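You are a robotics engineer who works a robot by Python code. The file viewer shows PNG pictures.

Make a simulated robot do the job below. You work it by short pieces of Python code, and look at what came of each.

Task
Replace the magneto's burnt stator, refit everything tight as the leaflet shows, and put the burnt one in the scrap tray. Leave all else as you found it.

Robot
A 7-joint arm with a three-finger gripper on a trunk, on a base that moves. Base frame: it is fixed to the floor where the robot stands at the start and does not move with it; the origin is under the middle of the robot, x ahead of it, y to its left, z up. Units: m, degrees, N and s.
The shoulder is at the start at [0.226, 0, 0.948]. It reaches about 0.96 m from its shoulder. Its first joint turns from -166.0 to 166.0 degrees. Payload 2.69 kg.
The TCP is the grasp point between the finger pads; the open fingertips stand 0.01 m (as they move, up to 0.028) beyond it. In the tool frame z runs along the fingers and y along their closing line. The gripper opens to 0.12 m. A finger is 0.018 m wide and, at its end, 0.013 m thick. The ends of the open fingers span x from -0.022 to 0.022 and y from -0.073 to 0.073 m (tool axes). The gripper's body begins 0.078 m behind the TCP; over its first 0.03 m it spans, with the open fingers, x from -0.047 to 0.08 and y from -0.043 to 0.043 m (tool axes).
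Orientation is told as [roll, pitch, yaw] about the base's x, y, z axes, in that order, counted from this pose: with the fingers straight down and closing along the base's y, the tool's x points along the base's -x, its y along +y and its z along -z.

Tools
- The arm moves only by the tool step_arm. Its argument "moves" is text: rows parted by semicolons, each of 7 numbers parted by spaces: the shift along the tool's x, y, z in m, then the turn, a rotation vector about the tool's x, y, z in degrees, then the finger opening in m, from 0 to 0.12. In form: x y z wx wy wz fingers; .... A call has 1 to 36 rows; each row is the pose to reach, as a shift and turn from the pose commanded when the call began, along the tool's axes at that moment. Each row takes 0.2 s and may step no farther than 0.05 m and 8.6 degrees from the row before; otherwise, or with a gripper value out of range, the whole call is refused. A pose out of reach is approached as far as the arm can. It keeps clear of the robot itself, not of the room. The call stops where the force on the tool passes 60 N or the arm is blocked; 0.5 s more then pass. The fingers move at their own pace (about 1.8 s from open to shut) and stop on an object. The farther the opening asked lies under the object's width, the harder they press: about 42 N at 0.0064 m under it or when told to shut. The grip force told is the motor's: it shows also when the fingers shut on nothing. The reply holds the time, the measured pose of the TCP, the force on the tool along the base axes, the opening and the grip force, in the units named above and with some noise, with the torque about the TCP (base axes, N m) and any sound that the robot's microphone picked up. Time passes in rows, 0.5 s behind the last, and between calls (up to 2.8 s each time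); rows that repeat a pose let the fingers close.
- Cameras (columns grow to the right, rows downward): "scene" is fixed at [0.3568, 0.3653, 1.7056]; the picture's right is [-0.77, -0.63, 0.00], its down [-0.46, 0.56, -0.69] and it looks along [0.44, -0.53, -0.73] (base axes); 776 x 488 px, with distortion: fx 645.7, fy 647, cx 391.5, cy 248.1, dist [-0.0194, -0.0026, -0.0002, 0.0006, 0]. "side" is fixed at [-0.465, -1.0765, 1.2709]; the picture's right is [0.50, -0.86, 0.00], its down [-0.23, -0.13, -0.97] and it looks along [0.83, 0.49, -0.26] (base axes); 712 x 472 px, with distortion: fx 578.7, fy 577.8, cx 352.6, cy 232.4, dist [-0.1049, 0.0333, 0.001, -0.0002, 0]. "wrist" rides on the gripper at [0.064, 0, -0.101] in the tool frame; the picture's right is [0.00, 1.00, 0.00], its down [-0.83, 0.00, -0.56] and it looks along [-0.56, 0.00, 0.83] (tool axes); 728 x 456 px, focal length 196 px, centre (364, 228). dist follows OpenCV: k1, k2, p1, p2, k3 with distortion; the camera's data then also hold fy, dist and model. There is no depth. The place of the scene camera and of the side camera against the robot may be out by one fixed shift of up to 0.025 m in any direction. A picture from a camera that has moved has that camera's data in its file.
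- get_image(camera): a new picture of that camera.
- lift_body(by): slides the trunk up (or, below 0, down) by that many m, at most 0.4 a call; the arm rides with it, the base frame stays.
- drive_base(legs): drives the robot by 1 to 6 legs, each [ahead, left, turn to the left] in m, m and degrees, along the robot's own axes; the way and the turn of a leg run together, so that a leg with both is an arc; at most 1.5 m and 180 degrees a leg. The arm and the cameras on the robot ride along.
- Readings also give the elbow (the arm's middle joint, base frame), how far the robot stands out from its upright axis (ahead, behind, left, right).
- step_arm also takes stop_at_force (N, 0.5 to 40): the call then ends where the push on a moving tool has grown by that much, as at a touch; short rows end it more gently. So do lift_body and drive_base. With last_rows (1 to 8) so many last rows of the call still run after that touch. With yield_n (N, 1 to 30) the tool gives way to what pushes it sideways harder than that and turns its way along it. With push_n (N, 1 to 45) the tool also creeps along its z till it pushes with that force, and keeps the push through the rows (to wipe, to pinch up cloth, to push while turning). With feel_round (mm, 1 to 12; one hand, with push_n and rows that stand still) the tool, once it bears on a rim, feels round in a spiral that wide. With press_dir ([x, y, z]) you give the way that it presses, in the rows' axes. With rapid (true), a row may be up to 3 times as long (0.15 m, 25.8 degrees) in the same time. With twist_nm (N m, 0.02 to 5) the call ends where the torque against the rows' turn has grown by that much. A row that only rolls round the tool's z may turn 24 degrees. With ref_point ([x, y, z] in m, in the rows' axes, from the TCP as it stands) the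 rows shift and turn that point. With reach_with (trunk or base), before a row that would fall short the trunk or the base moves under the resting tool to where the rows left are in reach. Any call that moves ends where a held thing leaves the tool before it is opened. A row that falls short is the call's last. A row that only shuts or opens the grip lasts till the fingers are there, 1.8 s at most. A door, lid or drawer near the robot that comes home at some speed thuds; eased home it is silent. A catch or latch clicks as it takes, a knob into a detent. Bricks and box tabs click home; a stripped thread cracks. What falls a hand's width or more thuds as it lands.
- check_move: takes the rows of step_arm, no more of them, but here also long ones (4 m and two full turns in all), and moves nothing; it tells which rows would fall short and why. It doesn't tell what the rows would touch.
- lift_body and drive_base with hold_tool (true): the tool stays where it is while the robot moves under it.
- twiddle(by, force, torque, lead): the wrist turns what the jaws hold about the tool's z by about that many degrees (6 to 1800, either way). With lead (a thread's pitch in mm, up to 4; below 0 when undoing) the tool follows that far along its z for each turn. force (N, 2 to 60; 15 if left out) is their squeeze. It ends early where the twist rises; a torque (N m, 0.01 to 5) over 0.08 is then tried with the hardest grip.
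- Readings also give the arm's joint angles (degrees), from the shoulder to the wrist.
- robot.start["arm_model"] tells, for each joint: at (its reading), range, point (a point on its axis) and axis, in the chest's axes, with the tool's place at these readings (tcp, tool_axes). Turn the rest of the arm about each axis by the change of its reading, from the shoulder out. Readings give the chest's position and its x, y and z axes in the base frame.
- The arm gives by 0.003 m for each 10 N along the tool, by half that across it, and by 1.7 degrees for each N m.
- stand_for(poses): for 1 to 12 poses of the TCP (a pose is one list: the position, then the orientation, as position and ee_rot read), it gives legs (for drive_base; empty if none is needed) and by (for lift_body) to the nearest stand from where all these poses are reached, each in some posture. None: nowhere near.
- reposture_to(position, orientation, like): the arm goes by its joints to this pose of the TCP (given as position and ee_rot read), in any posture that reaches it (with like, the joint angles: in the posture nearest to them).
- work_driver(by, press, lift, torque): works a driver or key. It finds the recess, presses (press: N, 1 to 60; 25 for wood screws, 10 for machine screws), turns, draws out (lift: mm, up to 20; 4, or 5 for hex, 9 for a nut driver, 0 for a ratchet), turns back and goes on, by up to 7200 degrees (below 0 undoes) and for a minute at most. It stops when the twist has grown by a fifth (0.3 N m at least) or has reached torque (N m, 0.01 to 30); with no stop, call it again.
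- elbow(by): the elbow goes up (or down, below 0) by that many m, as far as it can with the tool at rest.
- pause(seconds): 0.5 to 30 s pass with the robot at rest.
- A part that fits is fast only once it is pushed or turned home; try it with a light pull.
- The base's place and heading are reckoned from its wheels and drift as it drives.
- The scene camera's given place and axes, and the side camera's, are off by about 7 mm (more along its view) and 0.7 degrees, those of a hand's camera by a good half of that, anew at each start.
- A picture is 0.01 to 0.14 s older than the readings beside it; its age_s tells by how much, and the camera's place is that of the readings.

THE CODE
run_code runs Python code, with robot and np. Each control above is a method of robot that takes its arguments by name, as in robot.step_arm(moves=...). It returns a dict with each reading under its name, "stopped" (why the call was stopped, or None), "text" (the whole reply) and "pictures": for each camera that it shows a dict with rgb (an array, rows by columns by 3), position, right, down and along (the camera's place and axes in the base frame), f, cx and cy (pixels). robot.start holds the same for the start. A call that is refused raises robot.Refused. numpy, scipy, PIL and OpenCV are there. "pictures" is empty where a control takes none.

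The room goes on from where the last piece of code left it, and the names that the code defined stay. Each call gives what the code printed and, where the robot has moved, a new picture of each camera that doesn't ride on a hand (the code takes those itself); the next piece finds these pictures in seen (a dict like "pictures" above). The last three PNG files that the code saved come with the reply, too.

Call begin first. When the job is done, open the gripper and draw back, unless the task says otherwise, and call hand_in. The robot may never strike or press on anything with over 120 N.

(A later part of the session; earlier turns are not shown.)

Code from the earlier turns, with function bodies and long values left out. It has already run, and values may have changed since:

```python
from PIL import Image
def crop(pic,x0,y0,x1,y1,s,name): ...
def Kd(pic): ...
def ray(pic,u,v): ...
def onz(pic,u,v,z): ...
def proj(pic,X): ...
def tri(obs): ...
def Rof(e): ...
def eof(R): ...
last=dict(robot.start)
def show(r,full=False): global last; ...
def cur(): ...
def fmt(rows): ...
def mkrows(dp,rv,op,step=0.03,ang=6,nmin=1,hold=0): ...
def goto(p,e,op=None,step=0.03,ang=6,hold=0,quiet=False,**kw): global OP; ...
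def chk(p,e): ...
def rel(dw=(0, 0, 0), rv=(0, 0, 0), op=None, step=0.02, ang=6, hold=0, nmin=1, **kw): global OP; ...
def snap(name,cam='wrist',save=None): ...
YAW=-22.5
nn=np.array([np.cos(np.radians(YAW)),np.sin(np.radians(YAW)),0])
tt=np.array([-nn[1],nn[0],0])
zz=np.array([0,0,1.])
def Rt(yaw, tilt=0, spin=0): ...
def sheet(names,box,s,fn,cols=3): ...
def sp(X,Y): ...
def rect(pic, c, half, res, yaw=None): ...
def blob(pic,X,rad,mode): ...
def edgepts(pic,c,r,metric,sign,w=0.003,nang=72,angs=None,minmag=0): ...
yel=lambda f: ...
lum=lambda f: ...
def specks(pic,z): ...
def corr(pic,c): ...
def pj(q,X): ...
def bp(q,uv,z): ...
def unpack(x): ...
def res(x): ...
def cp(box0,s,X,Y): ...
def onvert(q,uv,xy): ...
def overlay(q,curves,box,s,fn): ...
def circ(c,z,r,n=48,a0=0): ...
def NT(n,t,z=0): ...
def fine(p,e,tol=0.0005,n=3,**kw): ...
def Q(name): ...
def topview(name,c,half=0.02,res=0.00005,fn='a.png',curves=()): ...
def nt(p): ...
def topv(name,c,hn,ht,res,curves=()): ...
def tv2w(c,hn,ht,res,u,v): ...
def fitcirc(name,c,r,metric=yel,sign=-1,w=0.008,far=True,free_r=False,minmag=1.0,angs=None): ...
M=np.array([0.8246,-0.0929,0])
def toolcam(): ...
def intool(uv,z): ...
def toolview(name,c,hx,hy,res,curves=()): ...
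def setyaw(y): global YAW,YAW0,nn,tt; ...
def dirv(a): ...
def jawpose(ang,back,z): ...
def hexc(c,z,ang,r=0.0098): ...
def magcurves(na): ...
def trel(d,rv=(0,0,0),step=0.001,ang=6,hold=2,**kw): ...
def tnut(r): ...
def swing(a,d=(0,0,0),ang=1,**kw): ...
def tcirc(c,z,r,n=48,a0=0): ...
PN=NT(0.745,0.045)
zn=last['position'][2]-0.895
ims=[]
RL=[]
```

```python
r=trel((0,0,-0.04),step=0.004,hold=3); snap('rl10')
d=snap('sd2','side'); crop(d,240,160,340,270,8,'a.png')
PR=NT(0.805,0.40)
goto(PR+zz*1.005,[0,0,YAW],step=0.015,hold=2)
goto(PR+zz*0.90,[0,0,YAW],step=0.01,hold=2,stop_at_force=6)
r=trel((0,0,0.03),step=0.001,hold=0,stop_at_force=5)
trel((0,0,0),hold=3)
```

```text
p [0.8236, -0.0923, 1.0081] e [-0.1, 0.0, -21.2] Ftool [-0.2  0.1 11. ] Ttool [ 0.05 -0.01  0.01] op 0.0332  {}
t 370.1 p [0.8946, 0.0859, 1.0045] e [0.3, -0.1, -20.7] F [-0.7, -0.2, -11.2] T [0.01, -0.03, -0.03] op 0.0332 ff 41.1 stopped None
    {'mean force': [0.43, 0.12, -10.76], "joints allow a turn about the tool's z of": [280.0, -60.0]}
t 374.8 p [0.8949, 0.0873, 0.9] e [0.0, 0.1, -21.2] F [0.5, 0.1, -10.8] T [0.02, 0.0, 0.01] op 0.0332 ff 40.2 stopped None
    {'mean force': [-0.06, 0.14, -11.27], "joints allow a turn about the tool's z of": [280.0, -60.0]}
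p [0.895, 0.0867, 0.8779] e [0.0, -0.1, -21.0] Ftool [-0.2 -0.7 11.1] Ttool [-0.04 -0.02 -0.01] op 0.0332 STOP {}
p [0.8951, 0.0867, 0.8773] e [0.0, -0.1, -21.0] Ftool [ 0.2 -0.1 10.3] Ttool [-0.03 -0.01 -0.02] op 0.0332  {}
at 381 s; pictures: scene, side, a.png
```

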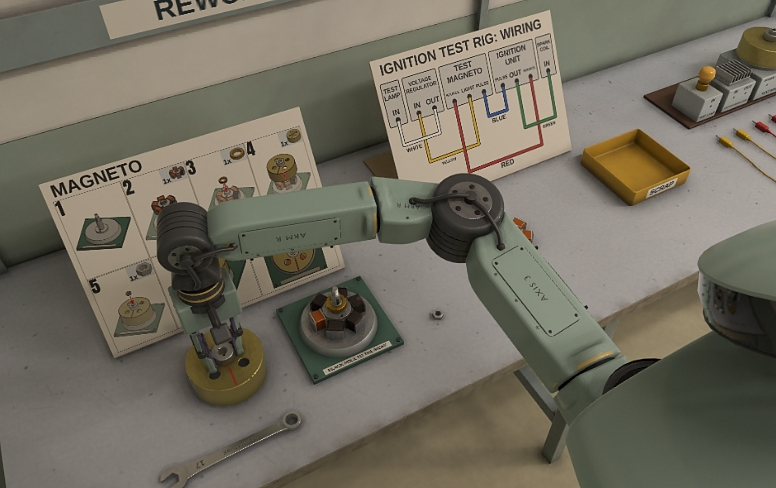

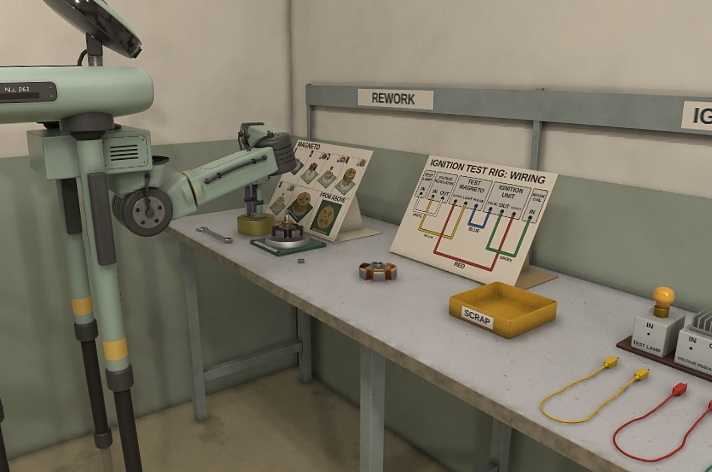

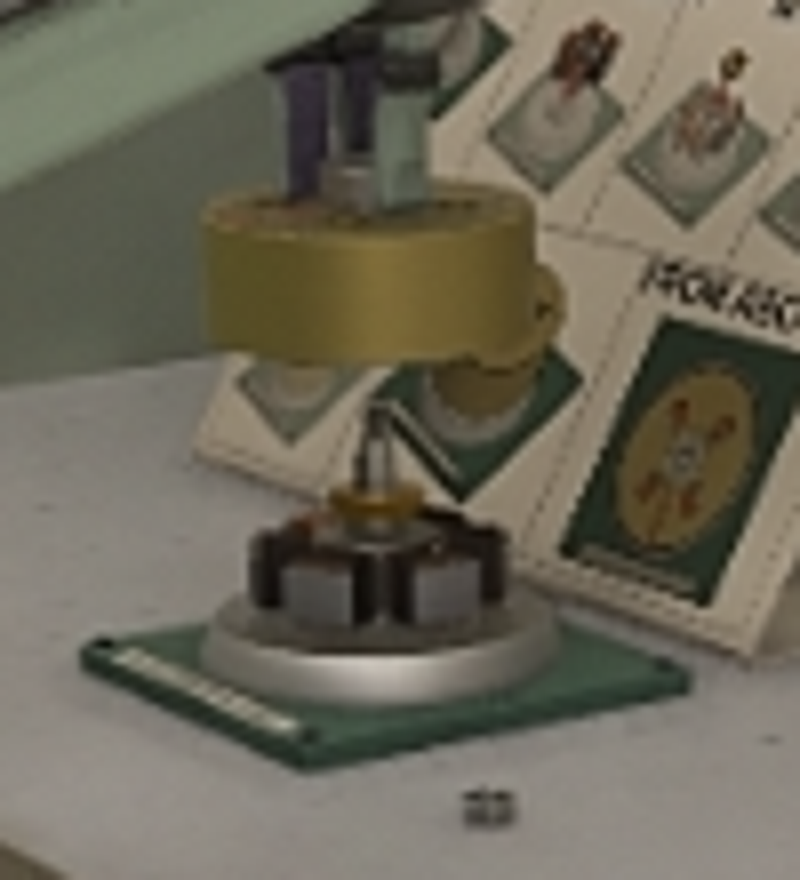

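```python
for i in range(6):
    r=trel((0,0,0.001),hold=3)
    if r['mean force'][2]>-2: break
PRdown=(np.array(last['position']),np.array(last['ee_rot']))
snap('rdown')
rel(op=0.05,hold=5)
rel((0,0,0.10),step=0.015)
goto(M+zz*0.98,[0,0,YAW],op=0.07,quiet=True)
goto(M+zz*0.945,[0,0,YAW],step=0.01,hold=3); snap('w0')
goto(M-0.03*nn+zz*0.935,Rt(YAW,22),step=0.01,hold=3); snap('w1')
sheet(['w0','w1'],(296,100,436,270),6,'a.png',2)
```

```text
p [0.8955, 0.0867, 0.8772] e [0.0, -0.1, -21.0] Ftool [0.5 0.1 8.3] Ttool [-0.05  0.01 -0.01] op 0.0332  {}
p [0.8956, 0.0867, 0.8773] e [0.1, -0.1, -21.0] Ftool [ 0.4 -0.6  5.5] Ttool [ 0.02  0.02 -0.02] op 0.0332  {}
p [0.8956, 0.0867, 0.8773] e [0.0, -0.1, -21.0] Ftool [ 1.  -0.7  2.6] Ttool [-0.21  0.04 -0.05] op 0.0332  {}
p [0.8956, 0.0867, 0.8773] e [0.0, -0.1, -21.0] Ftool [ 0.1 -0.2  0.2] Ttool [ 0.17 -0.   -0.01] op 0.0332  {}
t 387.9 p [0.895, 0.0855, 0.8786] e [0.0, 0.0, -21.0] F [-0.5, 0.8, 0.8] T [0.0, 0.01, -0.02] op 0.05 ff 0.1 stopped None
    {'mean force': [0.12, -0.02, -0.98], "joints allow a turn about the tool's z of": [280.0, -60.0]}
t 389.6 p [0.8944, 0.0857, 0.9733] e [0.1, 0.0, -21.0] F [-0.9, -0.2, 0.5] T [-0.01, -0.01, 0.0] op 0.05 ff 0.0 stopped None
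    {"joints allow a turn about the tool's z of": [280.0, -60.0]}
t 392.8 p [0.8241, -0.094, 0.9456] e [-0.3, 0.1, -20.9] F [-0.4, -0.7, 0.3] T [0.0, 0.02, 0.01] op 0.0699 ff 0.0 stopped None
    {'mean force': [0.13, 0.01, -0.37], "joints allow a turn about the tool's z of": [290.0, -60.0]}
t 394.3 p [0.7978, -0.0829, 0.9343] e [0.4, -22.0, -21.1] F [-0.3, -0.5, 0.7] T [0.01, -0.04, 0.03] op 0.0699 ff 0.1 stopped None
    {'mean force': [0.29, -0.24, 0.16], "joints allow a turn about the tool's z of": [270.0, -70.0]}
at 394 s; pictures: scene, side, a.png
```

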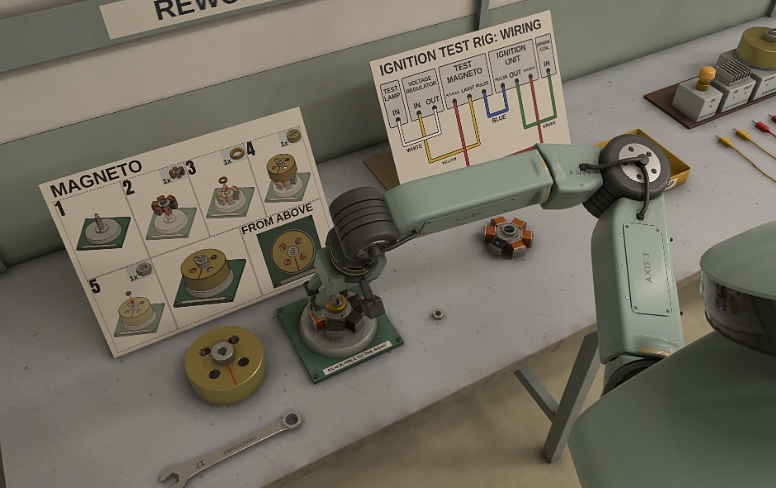

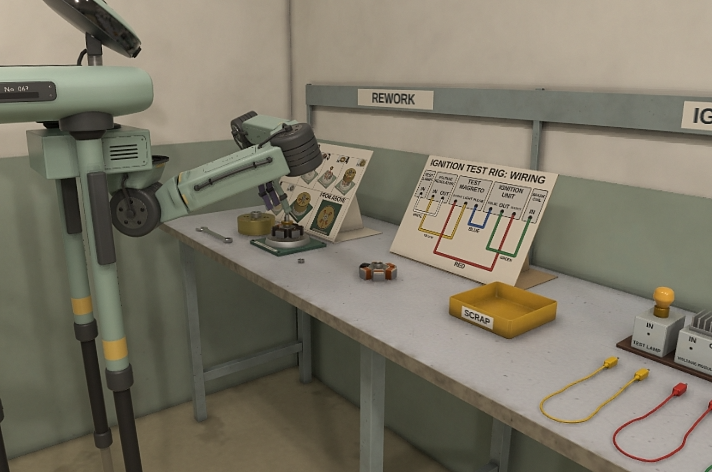

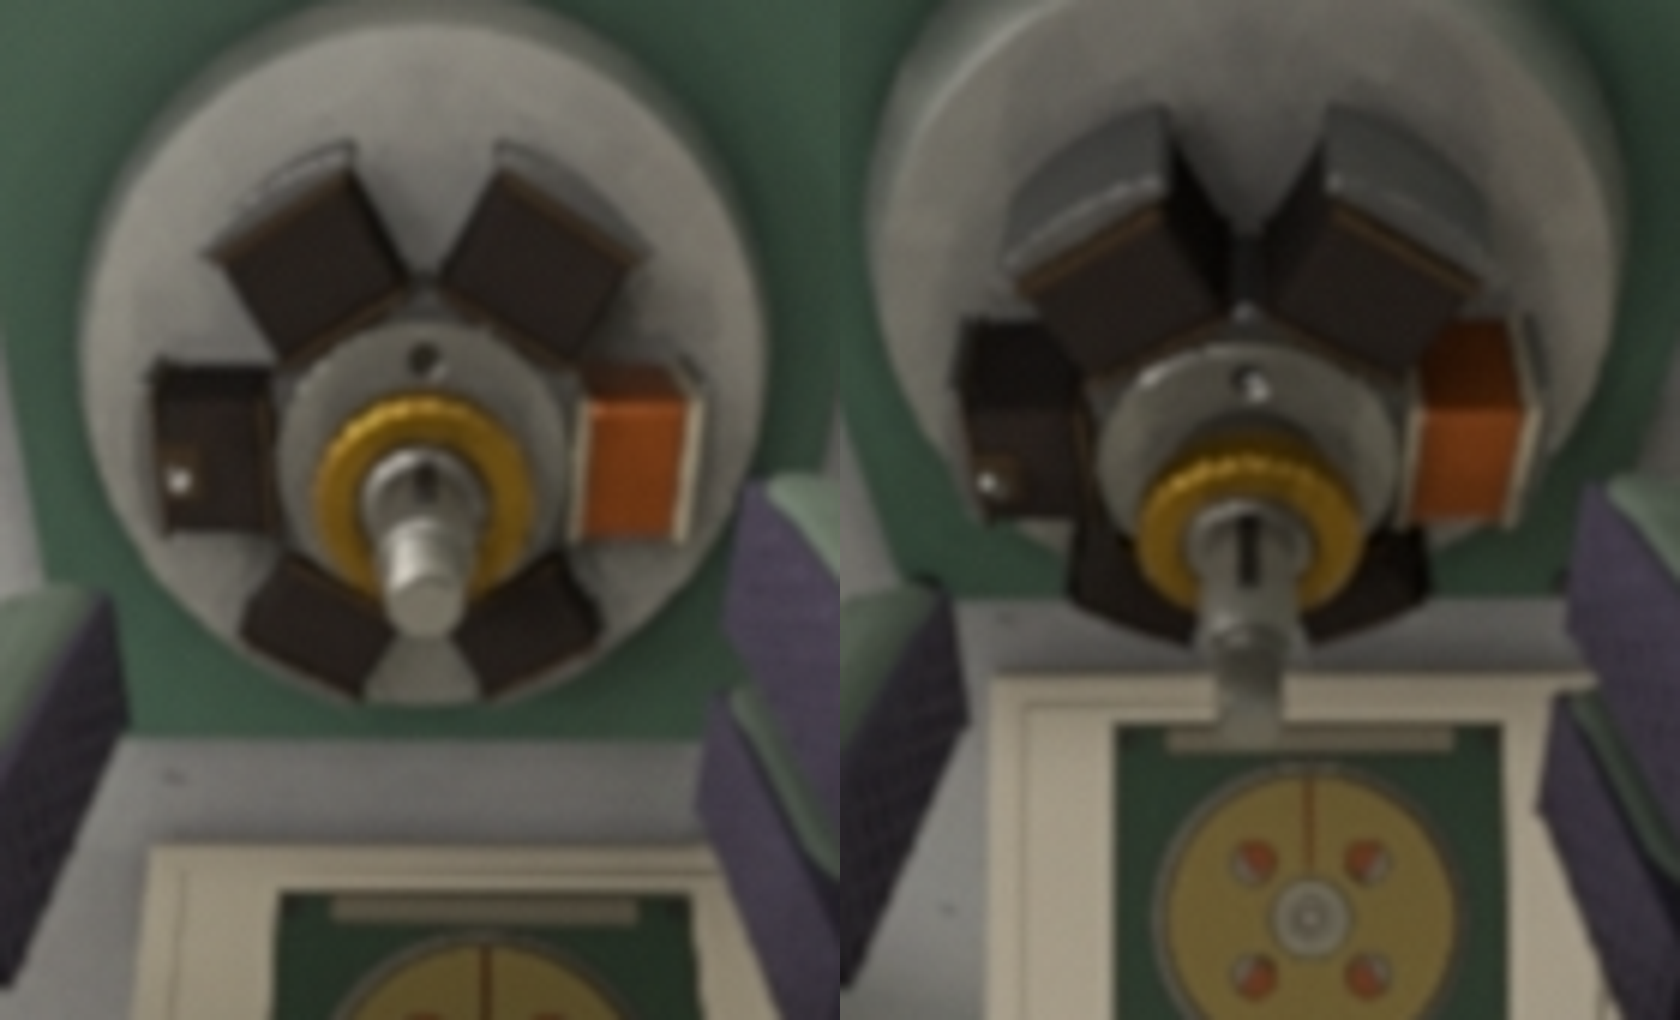

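```python
b0=(296,100)
def T2(a,b): 
    X,e=tri([(Q('w0'),)+cp(b0,6,*a),(Q('w1'),)+cp(b0,6,b[0]-840,b[1])]); return X,e
def rep(nm,a,b):
    X,e=T2(a,b); d=X-M; print(nm,'n %.4f t %.4f z %.4f'%(d@nn,d@tt,X[2]),np.round(e,4))
rep('ring left',(315,500),(1137,545)); rep('ring right',(535,503),(1363,545)); rep('ring front',(425,400),(1250,456))
rep('ring in front',(425,447),(1250,501))
rep('dot',(180,482),(990,483)); rep('hole',(425,358),(1248,382))
rep('orange outer front top',(690,400),(1530,405)); rep('orange outer back top',(680,540),(1515,520)); rep('orange in front top',(582,400),(1418,405))
rep('stud top',(425,605),(1250,722))
rep('disc front',(430,22),(1245,-10))
rep('pole FL top corner',(352,165),(1162,178)); rep('pole FL bottom corner',(352,142),(1160,105))
rep('key top',(425,500),(1249,585))
rep('hub plate left',(278,465),(1097,470))
zr=0.872
cur_=[circ(M,zr,0.016),circ(M,zr,0.009),circ(M,zr-0.006,0.016),circ(M,0.909,0.004),circ(M,0.858,0.045)]
Image.fromarray(np.hstack([overlay(Q(n),cur_,(296,100,436,270),6,None) for n in ('w0','w1')])).save('a.png')
```

```text
ring left n -0.0028 t -0.0164 z 0.8750 [0.0007 0.0007]
ring right n -0.0023 t 0.0173 z 0.8748 [0.0003 0.0003]
ring front n -0.0168 t 0.0004 z 0.8715 [0.0005 0.0005]
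ring in front n -0.0106 t 0.0004 z 0.8741 [0.0005 0.0005]
dot n 0.0009 t -0.0407 z 0.8573 [0.0013 0.0013]
hole n -0.0195 t 0.0003 z 0.8587 [0.0006 0.0006]
orange outer front top n -0.0120 t 0.0432 z 0.8549 [0.0002 0.0002]
orange outer back top n 0.0117 t 0.0449 z 0.8550 [0.0001 0.0001]
orange in front top n -0.0119 t 0.0260 z 0.8545 [0.0002 0.0002]
stud top n -0.0007 t 0.0003 z 0.9066 [0.0006 0.0006]
disc front n -0.0628 t 0.0005 z 0.8382 [0.0009 0.0009]
pole FL top corner n -0.0451 t -0.0108 z 0.8498 [0.0007 0.0007]
pole FL bottom corner n -0.0465 t -0.0116 z 0.8337 [0.0007 0.0007]
key top n -0.0077 t 0.0003 z 0.8879 [0.0006 0.0006]
hub plate left n -0.0021 t -0.0237 z 0.8578 [0.0007 0.0007]
at 394 s; pictures: a.png
```

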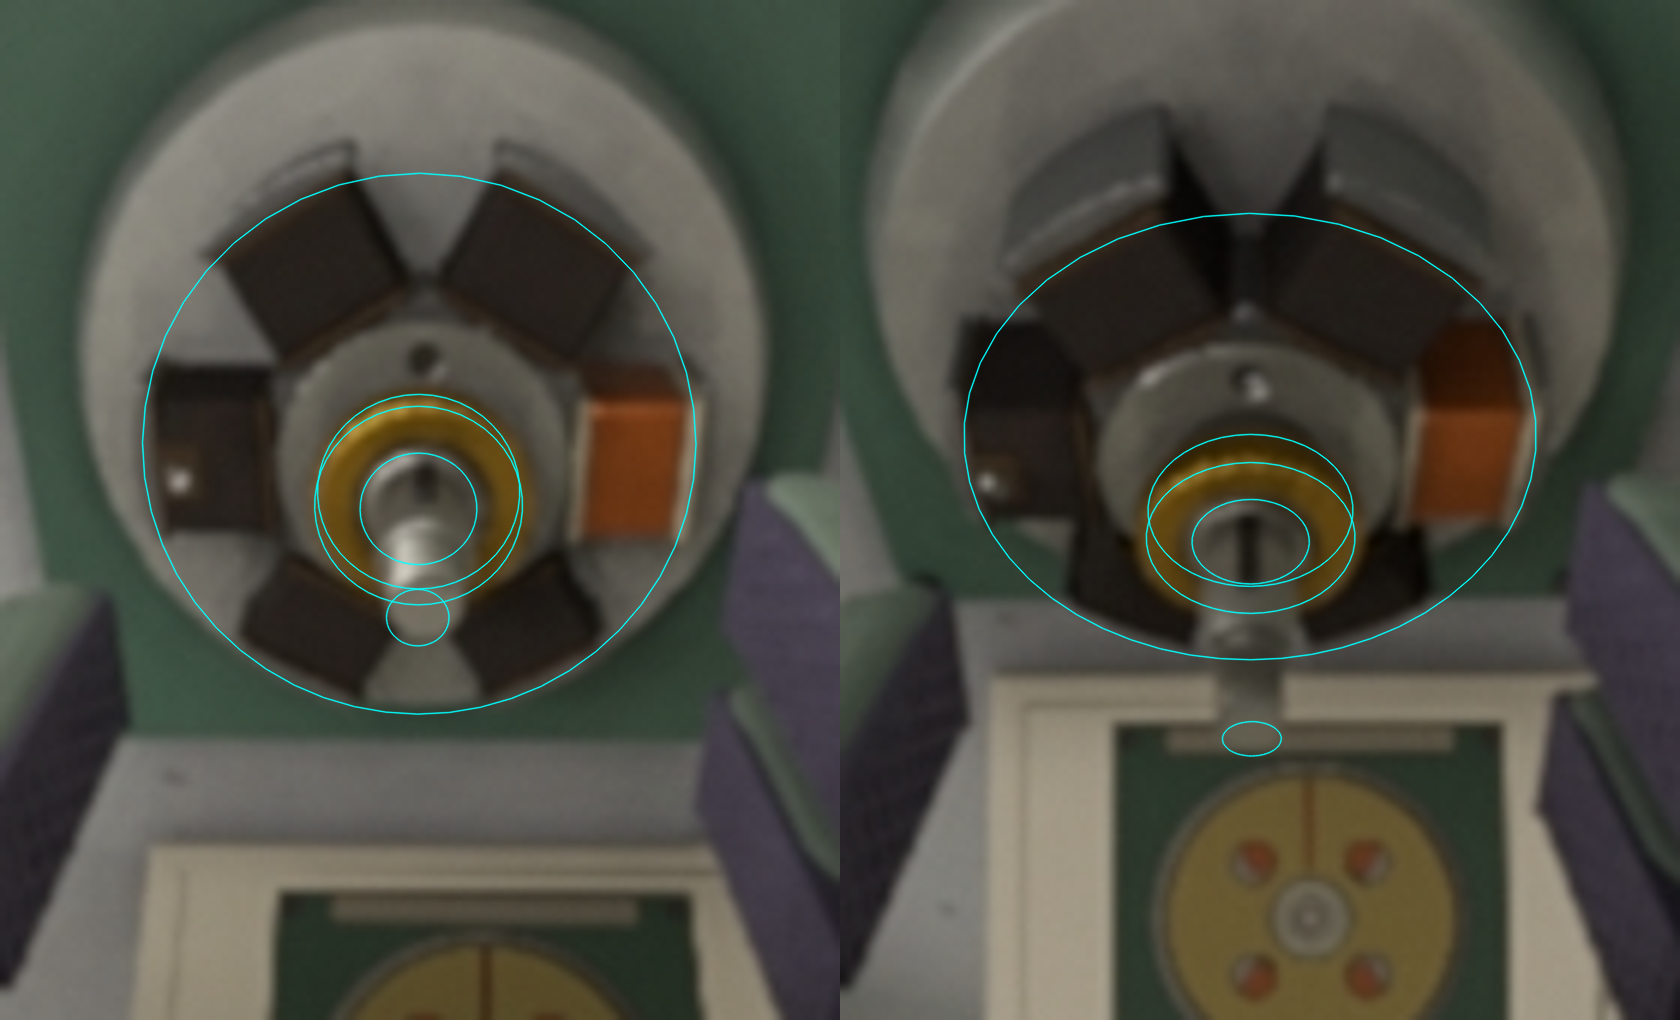

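```python
goto(M+zz*0.95,[0,0,YAW],op=0.048,step=0.01,quiet=True)
goto(M+zz*0.8925,[0,0,YAW],step=0.005,hold=3,stop_at_force=4)
snap('x0')
zn=last['position'][2]-0.874
Image.fromarray(toolview('x0',(0,0,zn),0.03,0.03,0.00006,[tcirc((0,0),zn,0.017),tcirc((0,0),zn,0.010)])).save('a.png')
```

```text
t 398.7 p [0.8246, -0.0934, 0.8925] e [0.0, -0.1, -21.1] F [1.1, 0.2, 0.4] T [0.01, -0.02, 0.0] op 0.0481 ff 0.0 stopped None
    {'mean force': [-0.04, -0.33, -0.21], "joints allow a turn about the tool's z of": [290.0, -60.0]}
at 399 s; pictures: scene, side, a.png
```

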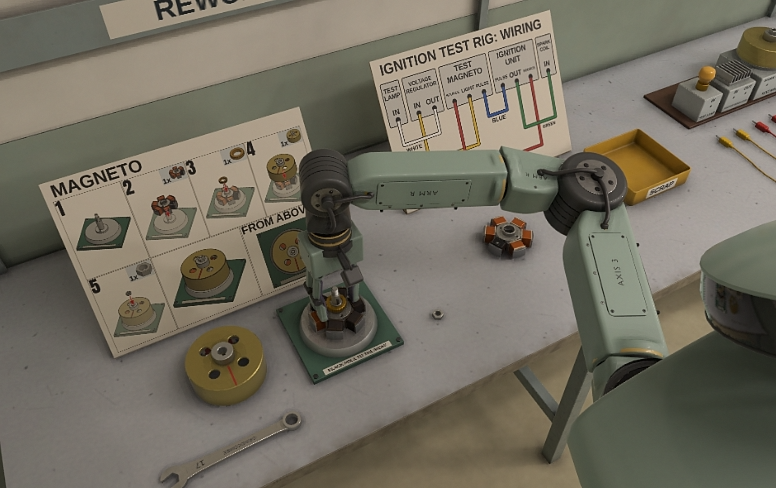

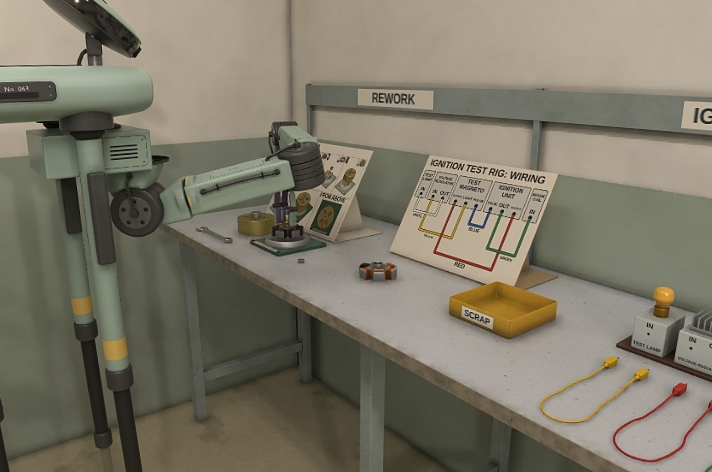

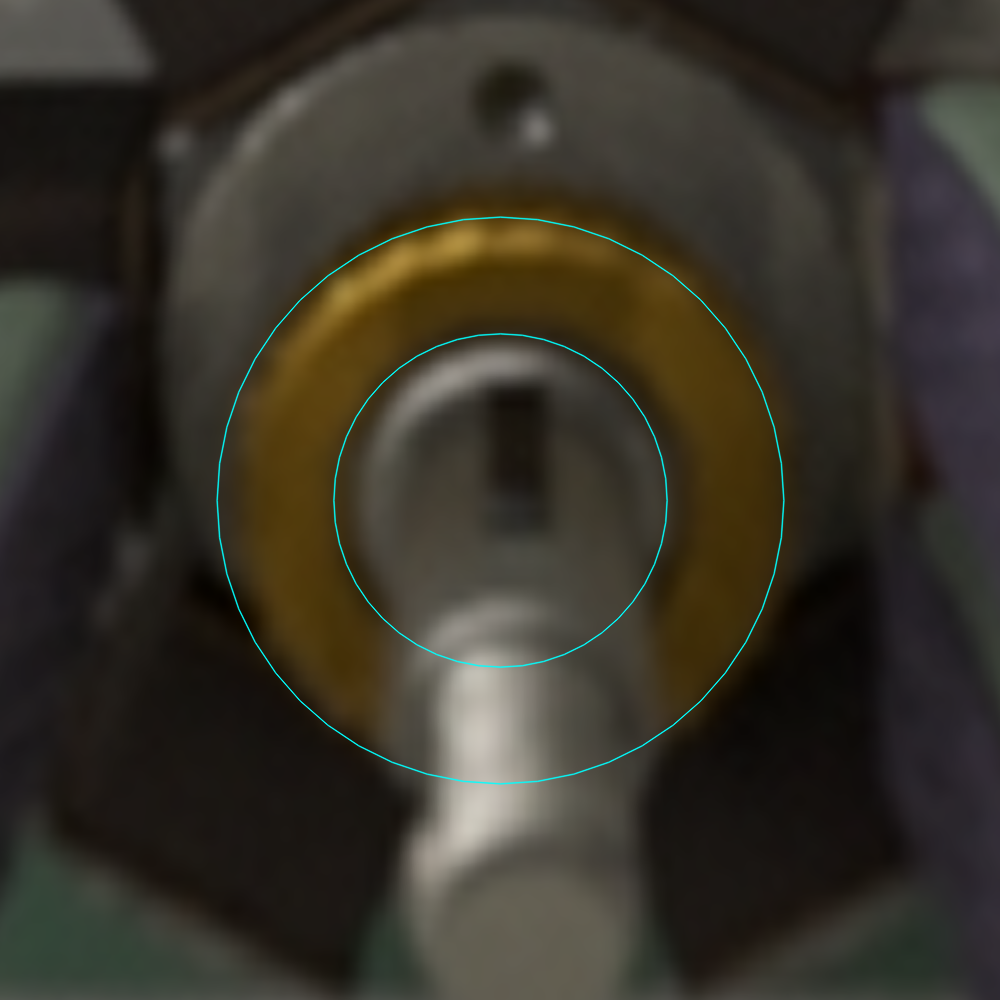

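```python
trel((0,0.0008,0),hold=2)
OP=0.030; trel((0,0,0),hold=6); print(last['finger_force'])
RINGHOME=(np.array(last['position']),np.array(last['ee_rot']))
snap('g0'); ims=['g0']
for i,d in enumerate([0.004,0.006,0.01,0.01,0.01,0.01,0.01]):
    r=trel((0,0,-d),step=0.002,hold=2,stop_at_force=8)
    snap('g%d'%(i+1)); ims.append('g%d'%(i+1))
    if r['stopped']: break
sheet(ims,(321,175,411,275),4.5,'a.png',4)
```

```text
p [0.8246, -0.0934, 0.8927] e [0.0, -0.1, -21.1] Ftool [-0.   0.4  0. ] Ttool [ 0.02 -0.03 -0.03] op 0.0481  {}
p [0.8249, -0.0929, 0.8926] e [-0.2, 0.1, -20.6] Ftool [-0.1  0.3  0.1] Ttool [-0.04 -0.01 -0.02] op 0.0325  {}
11.5
p [0.8249, -0.0929, 0.8928] e [-0.3, 0.1, -20.6] Ftool [ 0.5  0.1 -0.4] Ttool [0.02 0.02 0.01] op 0.0325 STOP {}
at 403 s; pictures: scene, side, a.png
```

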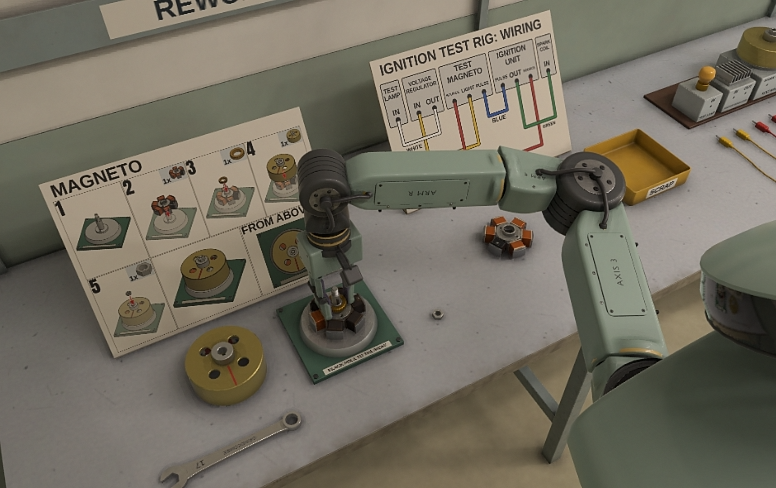

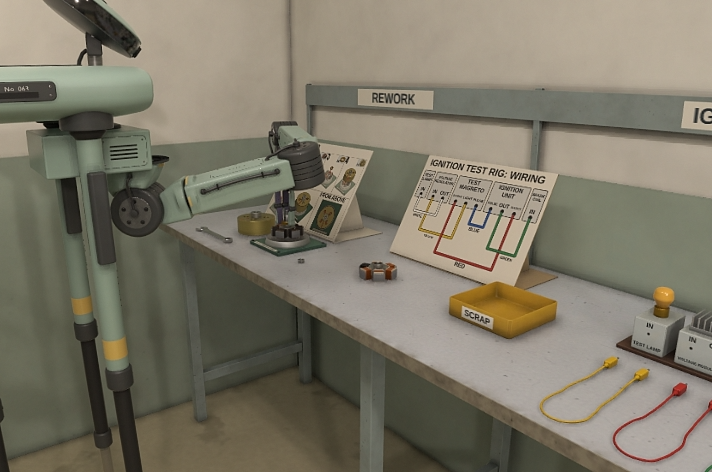

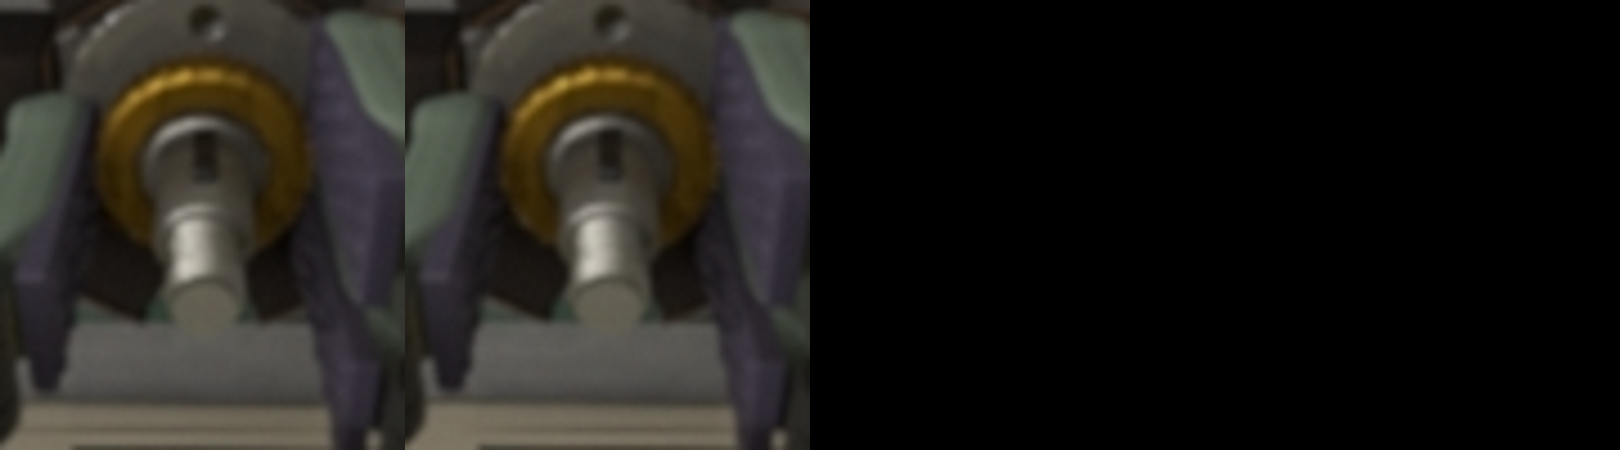

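```python
print(last['text'])
OP=0.0; trel((0,0,0),hold=4)
for i in range(3):
    r=trel((0,0,0),(0,0,-3),ang=1,hold=2,twist_nm=0.6)
    if r['stopped']: break
snap('g2')
sheet(['g0','g2'],(321,175,411,275),8,'a.png',2)
```

```text
time: 402.6
position: [0.8249, -0.0929, 0.8928]
ee_rot: [-0.3, 0.1, -20.6]
force: [-0.4, 0.3, 0.4]
torque: [-0.01, 0.02, -0.01]
opening: 0.0325
finger_force: 11.3
joint angles: [31.7, 102.2, -82.3, 100.8, -76.7, 95.4, -110.3]
elbow: [0.5647, -0.3389, 1.089]
joints allow a turn about the tool's z of: [290.0, -60.0]
trunk travel left (down, up): [-0.584, 0.029]
robot x, y, heading: [0.1167, 0.002, -21.2]
stands out: [0.742, 0.306, 0.306, 0.306]
chest position: [0.2324, -0.0433, 1.007]
chest axes: [[0.9313, -0.3642, 0.0], [0.3642, 0.9313, 0.0], [0.0, 0.0, 1.0]]
stopped in row 3: the force on the tool changed by as much as was asked; the commanded pose now lies on the row's line, as far along as the tool got
p [0.825, -0.0929, 0.8928] e [-0.4, 0.0, -20.7] Ftool [ 0.1  0.1 -0.1] Ttool [0.05 0.01 0.04] op 0.0325  {}
p [0.8247, -0.0929, 0.8927] e [-0.4, 0.0, -18.3] Ftool [ 0.4  0.4 -0.4] Ttool [0.   0.   0.33] op 0.0325  {}
p [0.8247, -0.0929, 0.8927] e [-0.4, 0.0, -15.1] Ftool [ 0.6  0.1 -0.2] Ttool [0.01 0.01 0.39] op 0.0325  {}
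p [0.8247, -0.0928, 0.8927] e [-0.4, 0.0, -12.0] Ftool [ 0.5 -0.1  0.1] Ttool [-0.02 -0.04  0.29] op 0.0325  {}
at 408 s; pictures: scene, side, a.png
```

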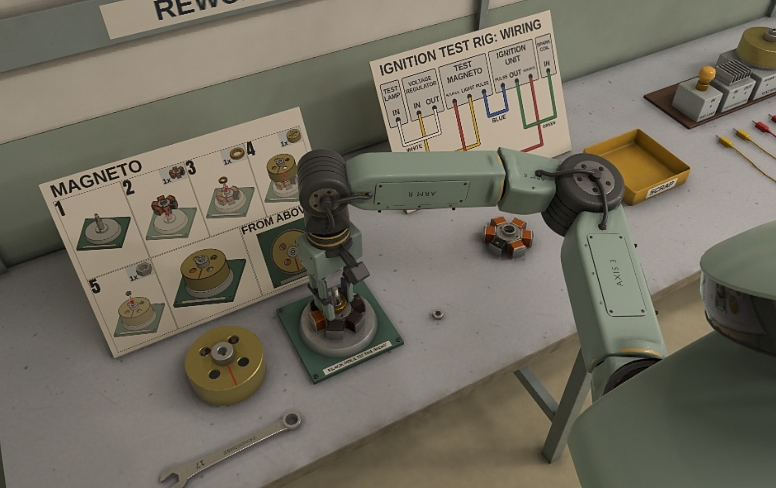

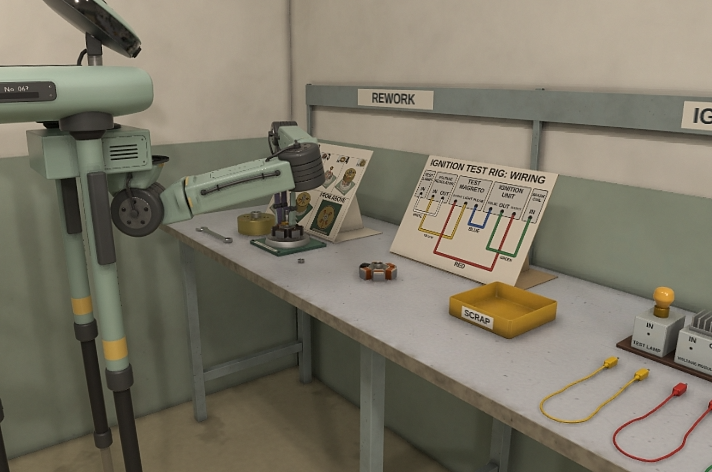

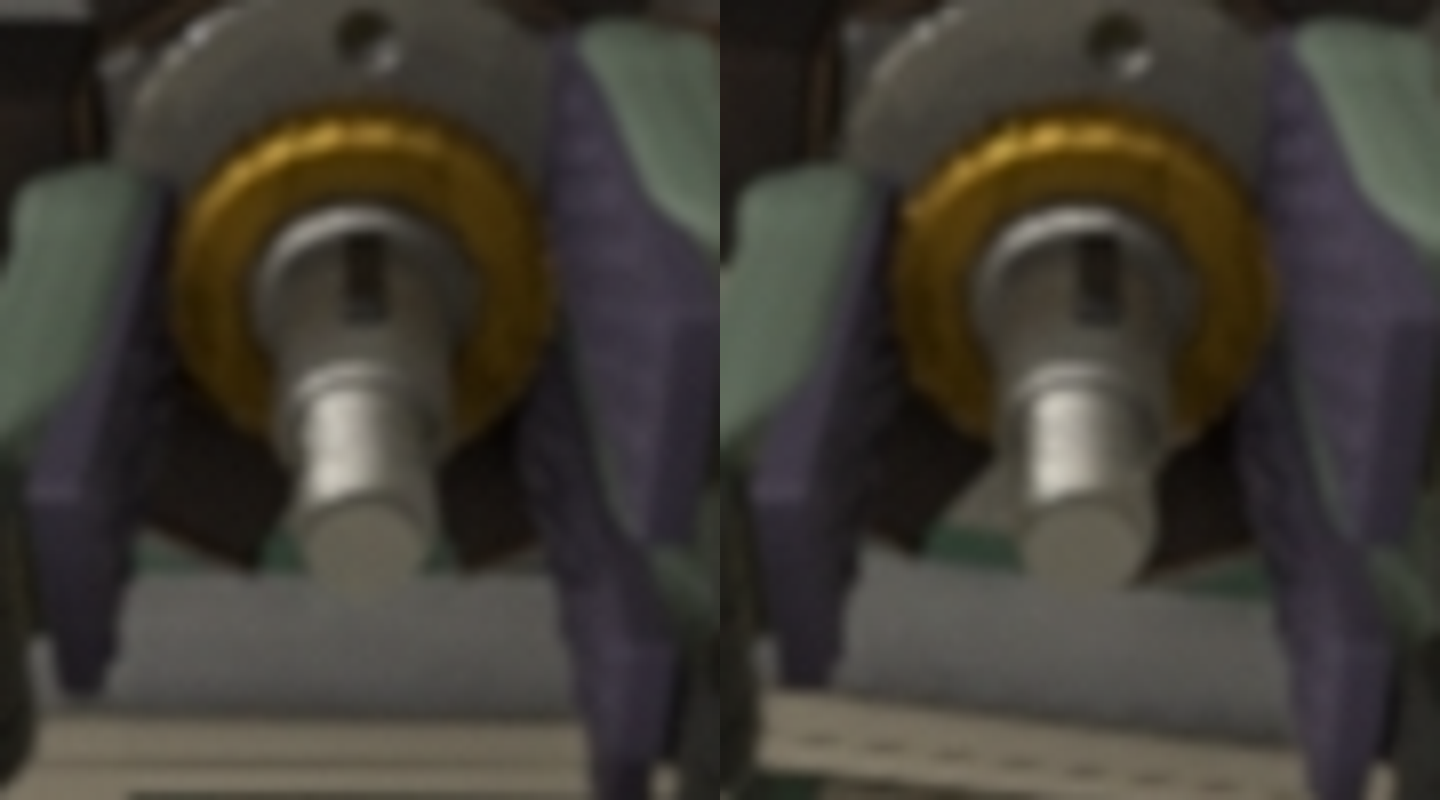

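```python
for i in range(6):
    r=trel((0,0,0),(0,0,-4),ang=1,hold=2,twist_nm=0.6)
    if r['stopped']: break
snap('g3')
sheet(['g0','g3'],(321,175,411,275),8,'a.png',2)
```

```text
p [0.8247, -0.0929, 0.8927] e [-0.4, 0.2, -8.1] Ftool [-0.2  0.1 -0.2] Ttool [-0.01  0.07  0.29] op 0.0325  {}
p [0.8247, -0.0929, 0.8927] e [-0.3, 0.2, -4.0] Ftool [ 0.3 -0.2  0.5] Ttool [-0.   0.   0.2] op 0.0325  {}
p [0.8247, -0.0928, 0.8927] e [-0.4, 0.2, 0.2] Ftool [-0.4  1.1 -0.3] Ttool [-0.    0.03  0.15] op 0.0325  {}
p [0.8247, -0.0928, 0.8927] e [-0.4, 0.2, 4.2] Ftool [ 0.1  0.3 -0.3] Ttool [-0.    0.01  0.13] op 0.0325  {}
p [0.8247, -0.0928, 0.8928] e [-0.4, 0.2, 8.6] Ftool [-0.2  0.3  0. ] Ttool [0.02 0.   0.01] op 0.0325  {}
p [0.8247, -0.0928, 0.8928] e [-0.5, 0.1, 12.2] Ftool [-0.4  0.5  0.2] Ttool [-0.01  0.02  0.04] op 0.0325  {}
at 415 s; pictures: scene, side, a.png
```

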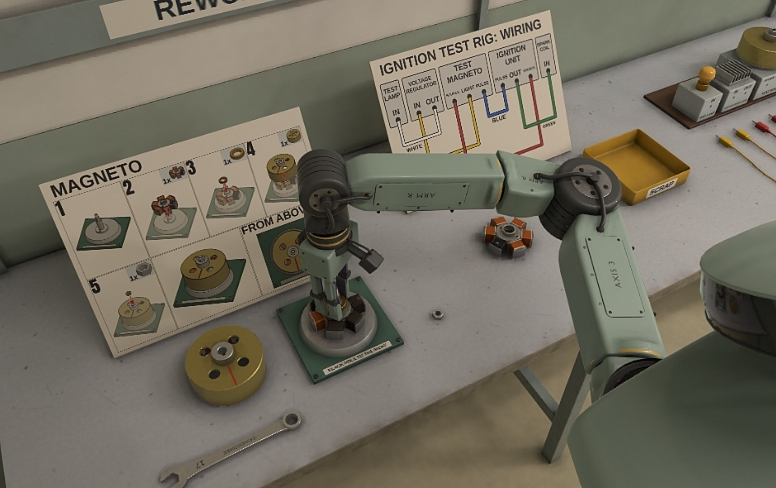

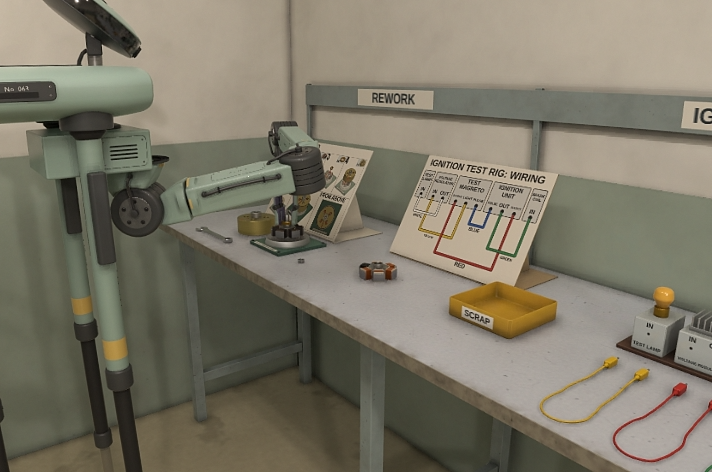

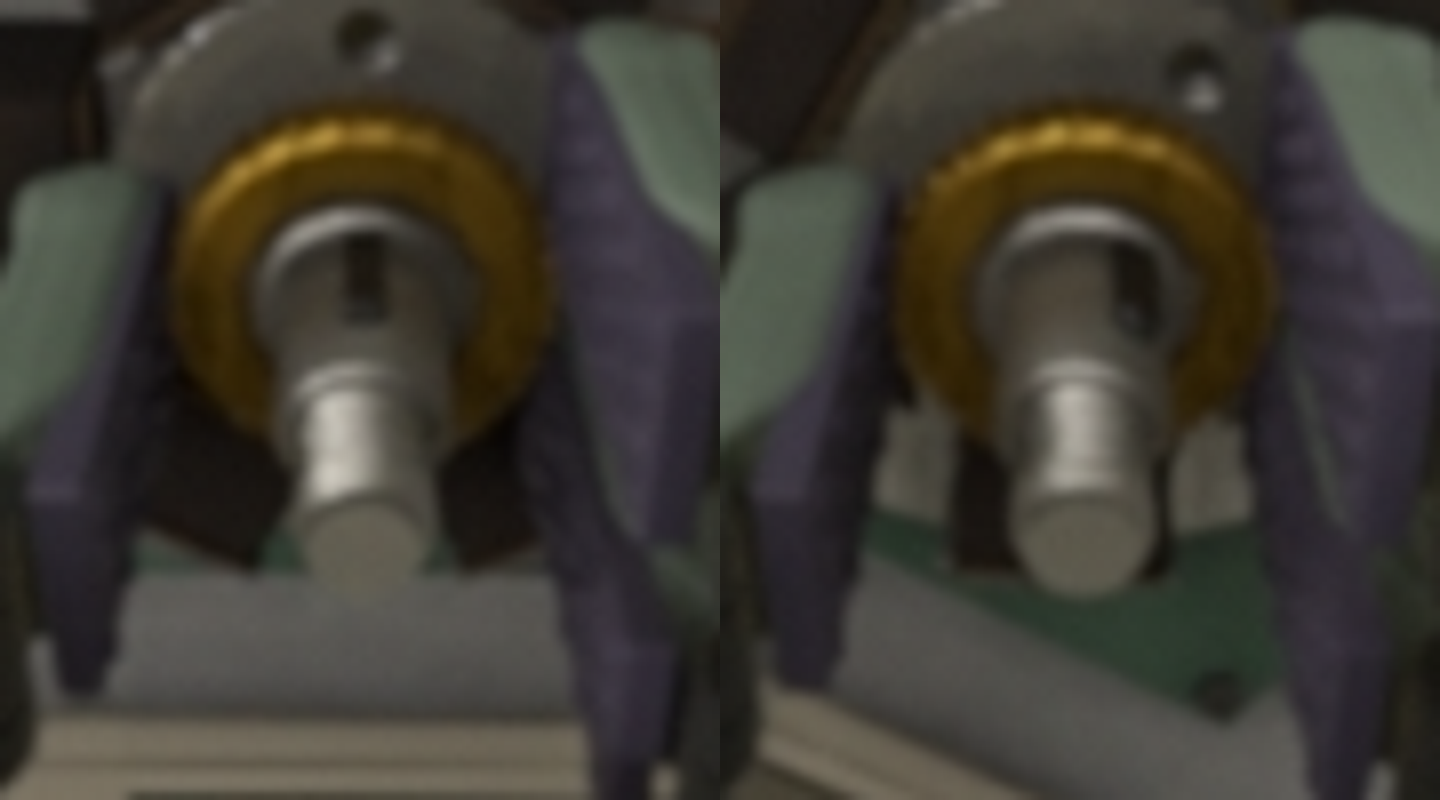

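```python
OP=0.044; trel((0,0,0),hold=4)
goto(np.r_[0.8247,-0.0928,0.8927],[0,0,-64],ang=8,quiet=True)
goto(np.r_[0.8247,-0.0928,0.8927],[0,0,-140],ang=8,hold=2)
snap('g4')
r=show(robot.twiddle(by=-720,force=15,lead=-1.5),True)
OP=last['opening'] if last['finger_force']<2 else 0.0
snap('g5')
sheet(['g4','g5'],(321,175,411,275),8,'a.png',2)
```

```text
p [0.8247, -0.0927, 0.8928] e [-0.5, 0.1, 12.2] Ftool [-0.1  0.1 -0. ] Ttool [ 0.01  0.   -0.02] op 0.0441  {}
t 421.8 p [0.825, -0.0924, 0.8927] e [0.0, 0.2, -139.7] F [-0.3, 0.1, -0.2] T [-0.02, -0.02, -0.02] op 0.0441 ff 0.1 stopped None
    {'mean force': [0.04, 0.46, -0.44], "joints allow a turn about the tool's z of": [170.0, -180.0]}
time: 481.4
position: [0.824, -0.0931, 0.8954]
ee_rot: [-0.2, -0.1, -139.7]
force: [-0.6, -0.4, -0.4]
mean force: [0.16, -0.08, 0.15]
torque: [0.0, 0.0, -0.05]
opening: 0.048
finger_force: 0.0
joint angles: [32.5, 109.6, -87.8, 100.5, -70.1, 88.7, 6.5]
elbow: [0.5546, -0.3312, 1.1296]
trunk travel left (down, up): [-0.583, 0.03]
robot x, y, heading: [0.1167, 0.0021, -21.2]
stands out: [0.746, 0.306, 0.306, 0.306]
chest position: [0.2331, -0.0438, 1.0068]
chest axes: [[0.9313, -0.3641, 0.0], [0.3641, 0.9313, 0.0], [0.0, 0.0, 1.0]]
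fingers rolled: -720.0
strokes: 6
at 481 s; pictures: scene, side, a.png
```

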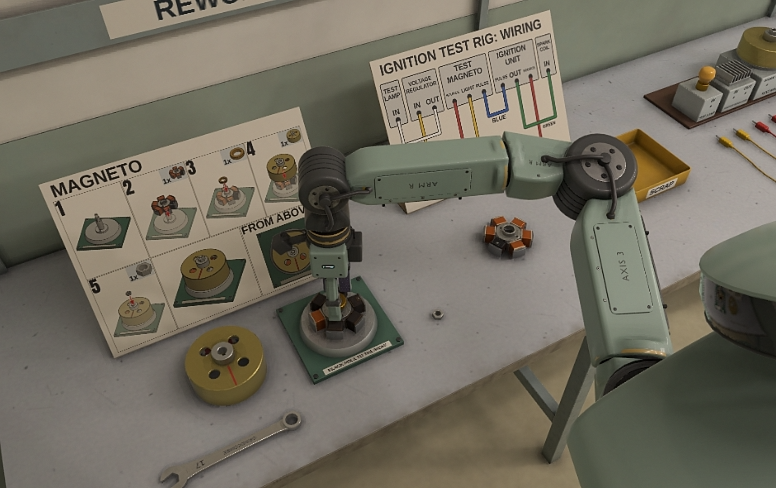

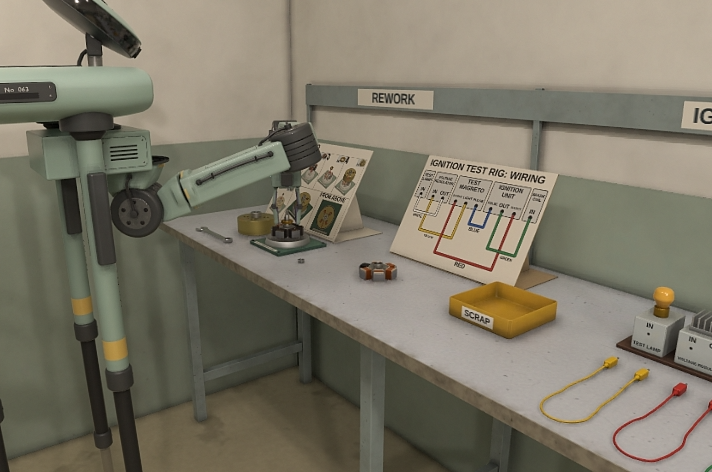

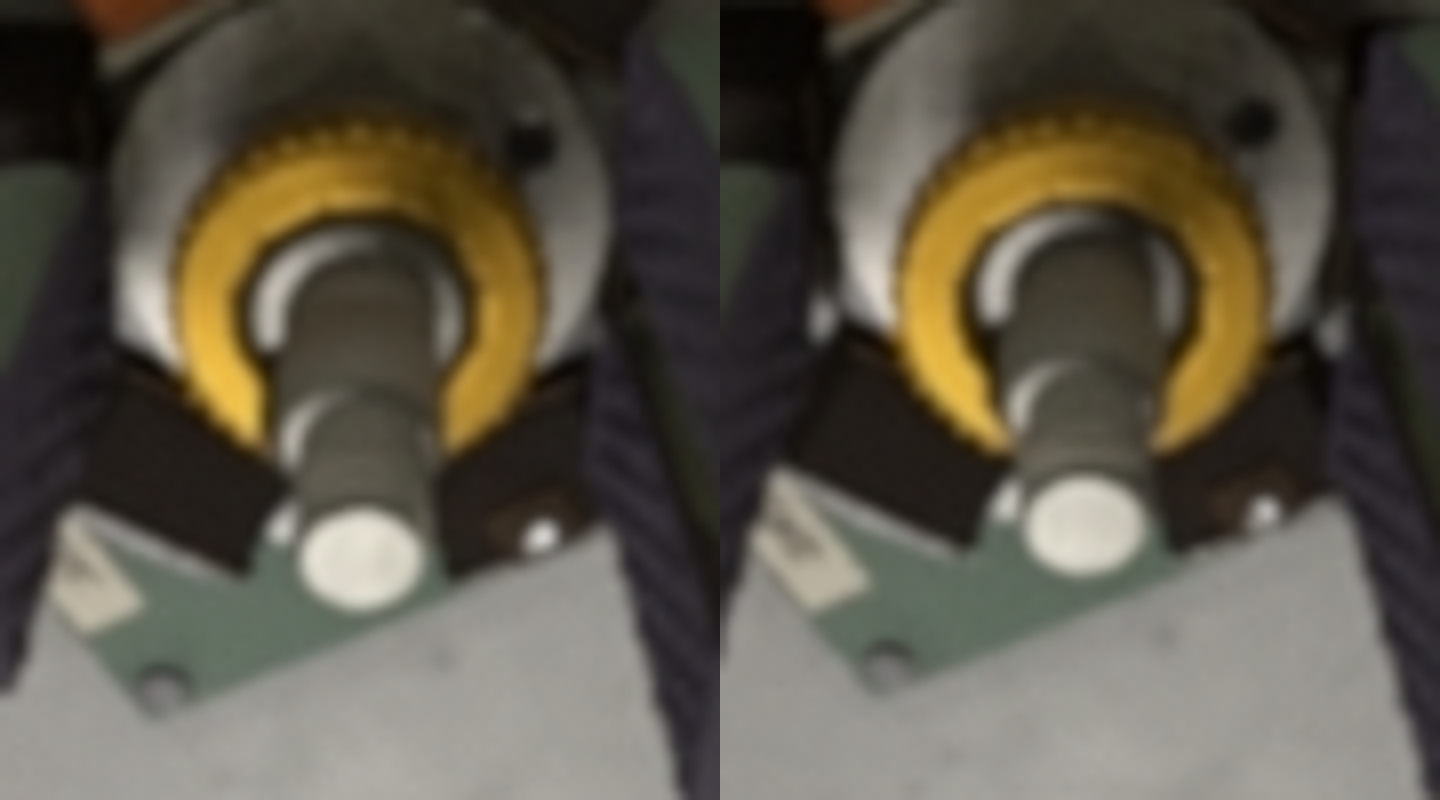

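```python
r=show(robot.twiddle(by=-1080,force=15,lead=-1.5),True)
OP=last['opening'] if last['finger_force']<2 else 0.0
snap('g6')
sheet(['g5','g6'],(321,175,411,275),8,'a.png',2)
```

```text
time: 502.5
position: [0.8244, -0.0936, 0.9018]
ee_rot: [-0.1, 0.6, 20.4]
force: [-0.7, -0.8, 0.1]
torque: [-0.04, 0.04, -0.01]
opening: 0.0323
finger_force: 41.9
joint angles: [30.6, 98.3, -77.8, 99.9, -79.3, 101.0, -150.5]
elbow: [0.5712, -0.3398, 1.0655]
trunk travel left (down, up): [-0.583, 0.03]
robot x, y, heading: [0.1167, 0.0021, -21.2]
stands out: [0.743, 0.306, 0.306, 0.306]
chest position: [0.2332, -0.0438, 1.0067]
chest axes: [[0.9313, -0.3641, 0.0], [0.3641, 0.9313, 0.0], [0.0, 0.0, 1.0]]
fingers rolled: -340.0
strokes: 3
stopped: it has come off its thread and is still held
at 503 s; pictures: scene, side, a.png
```

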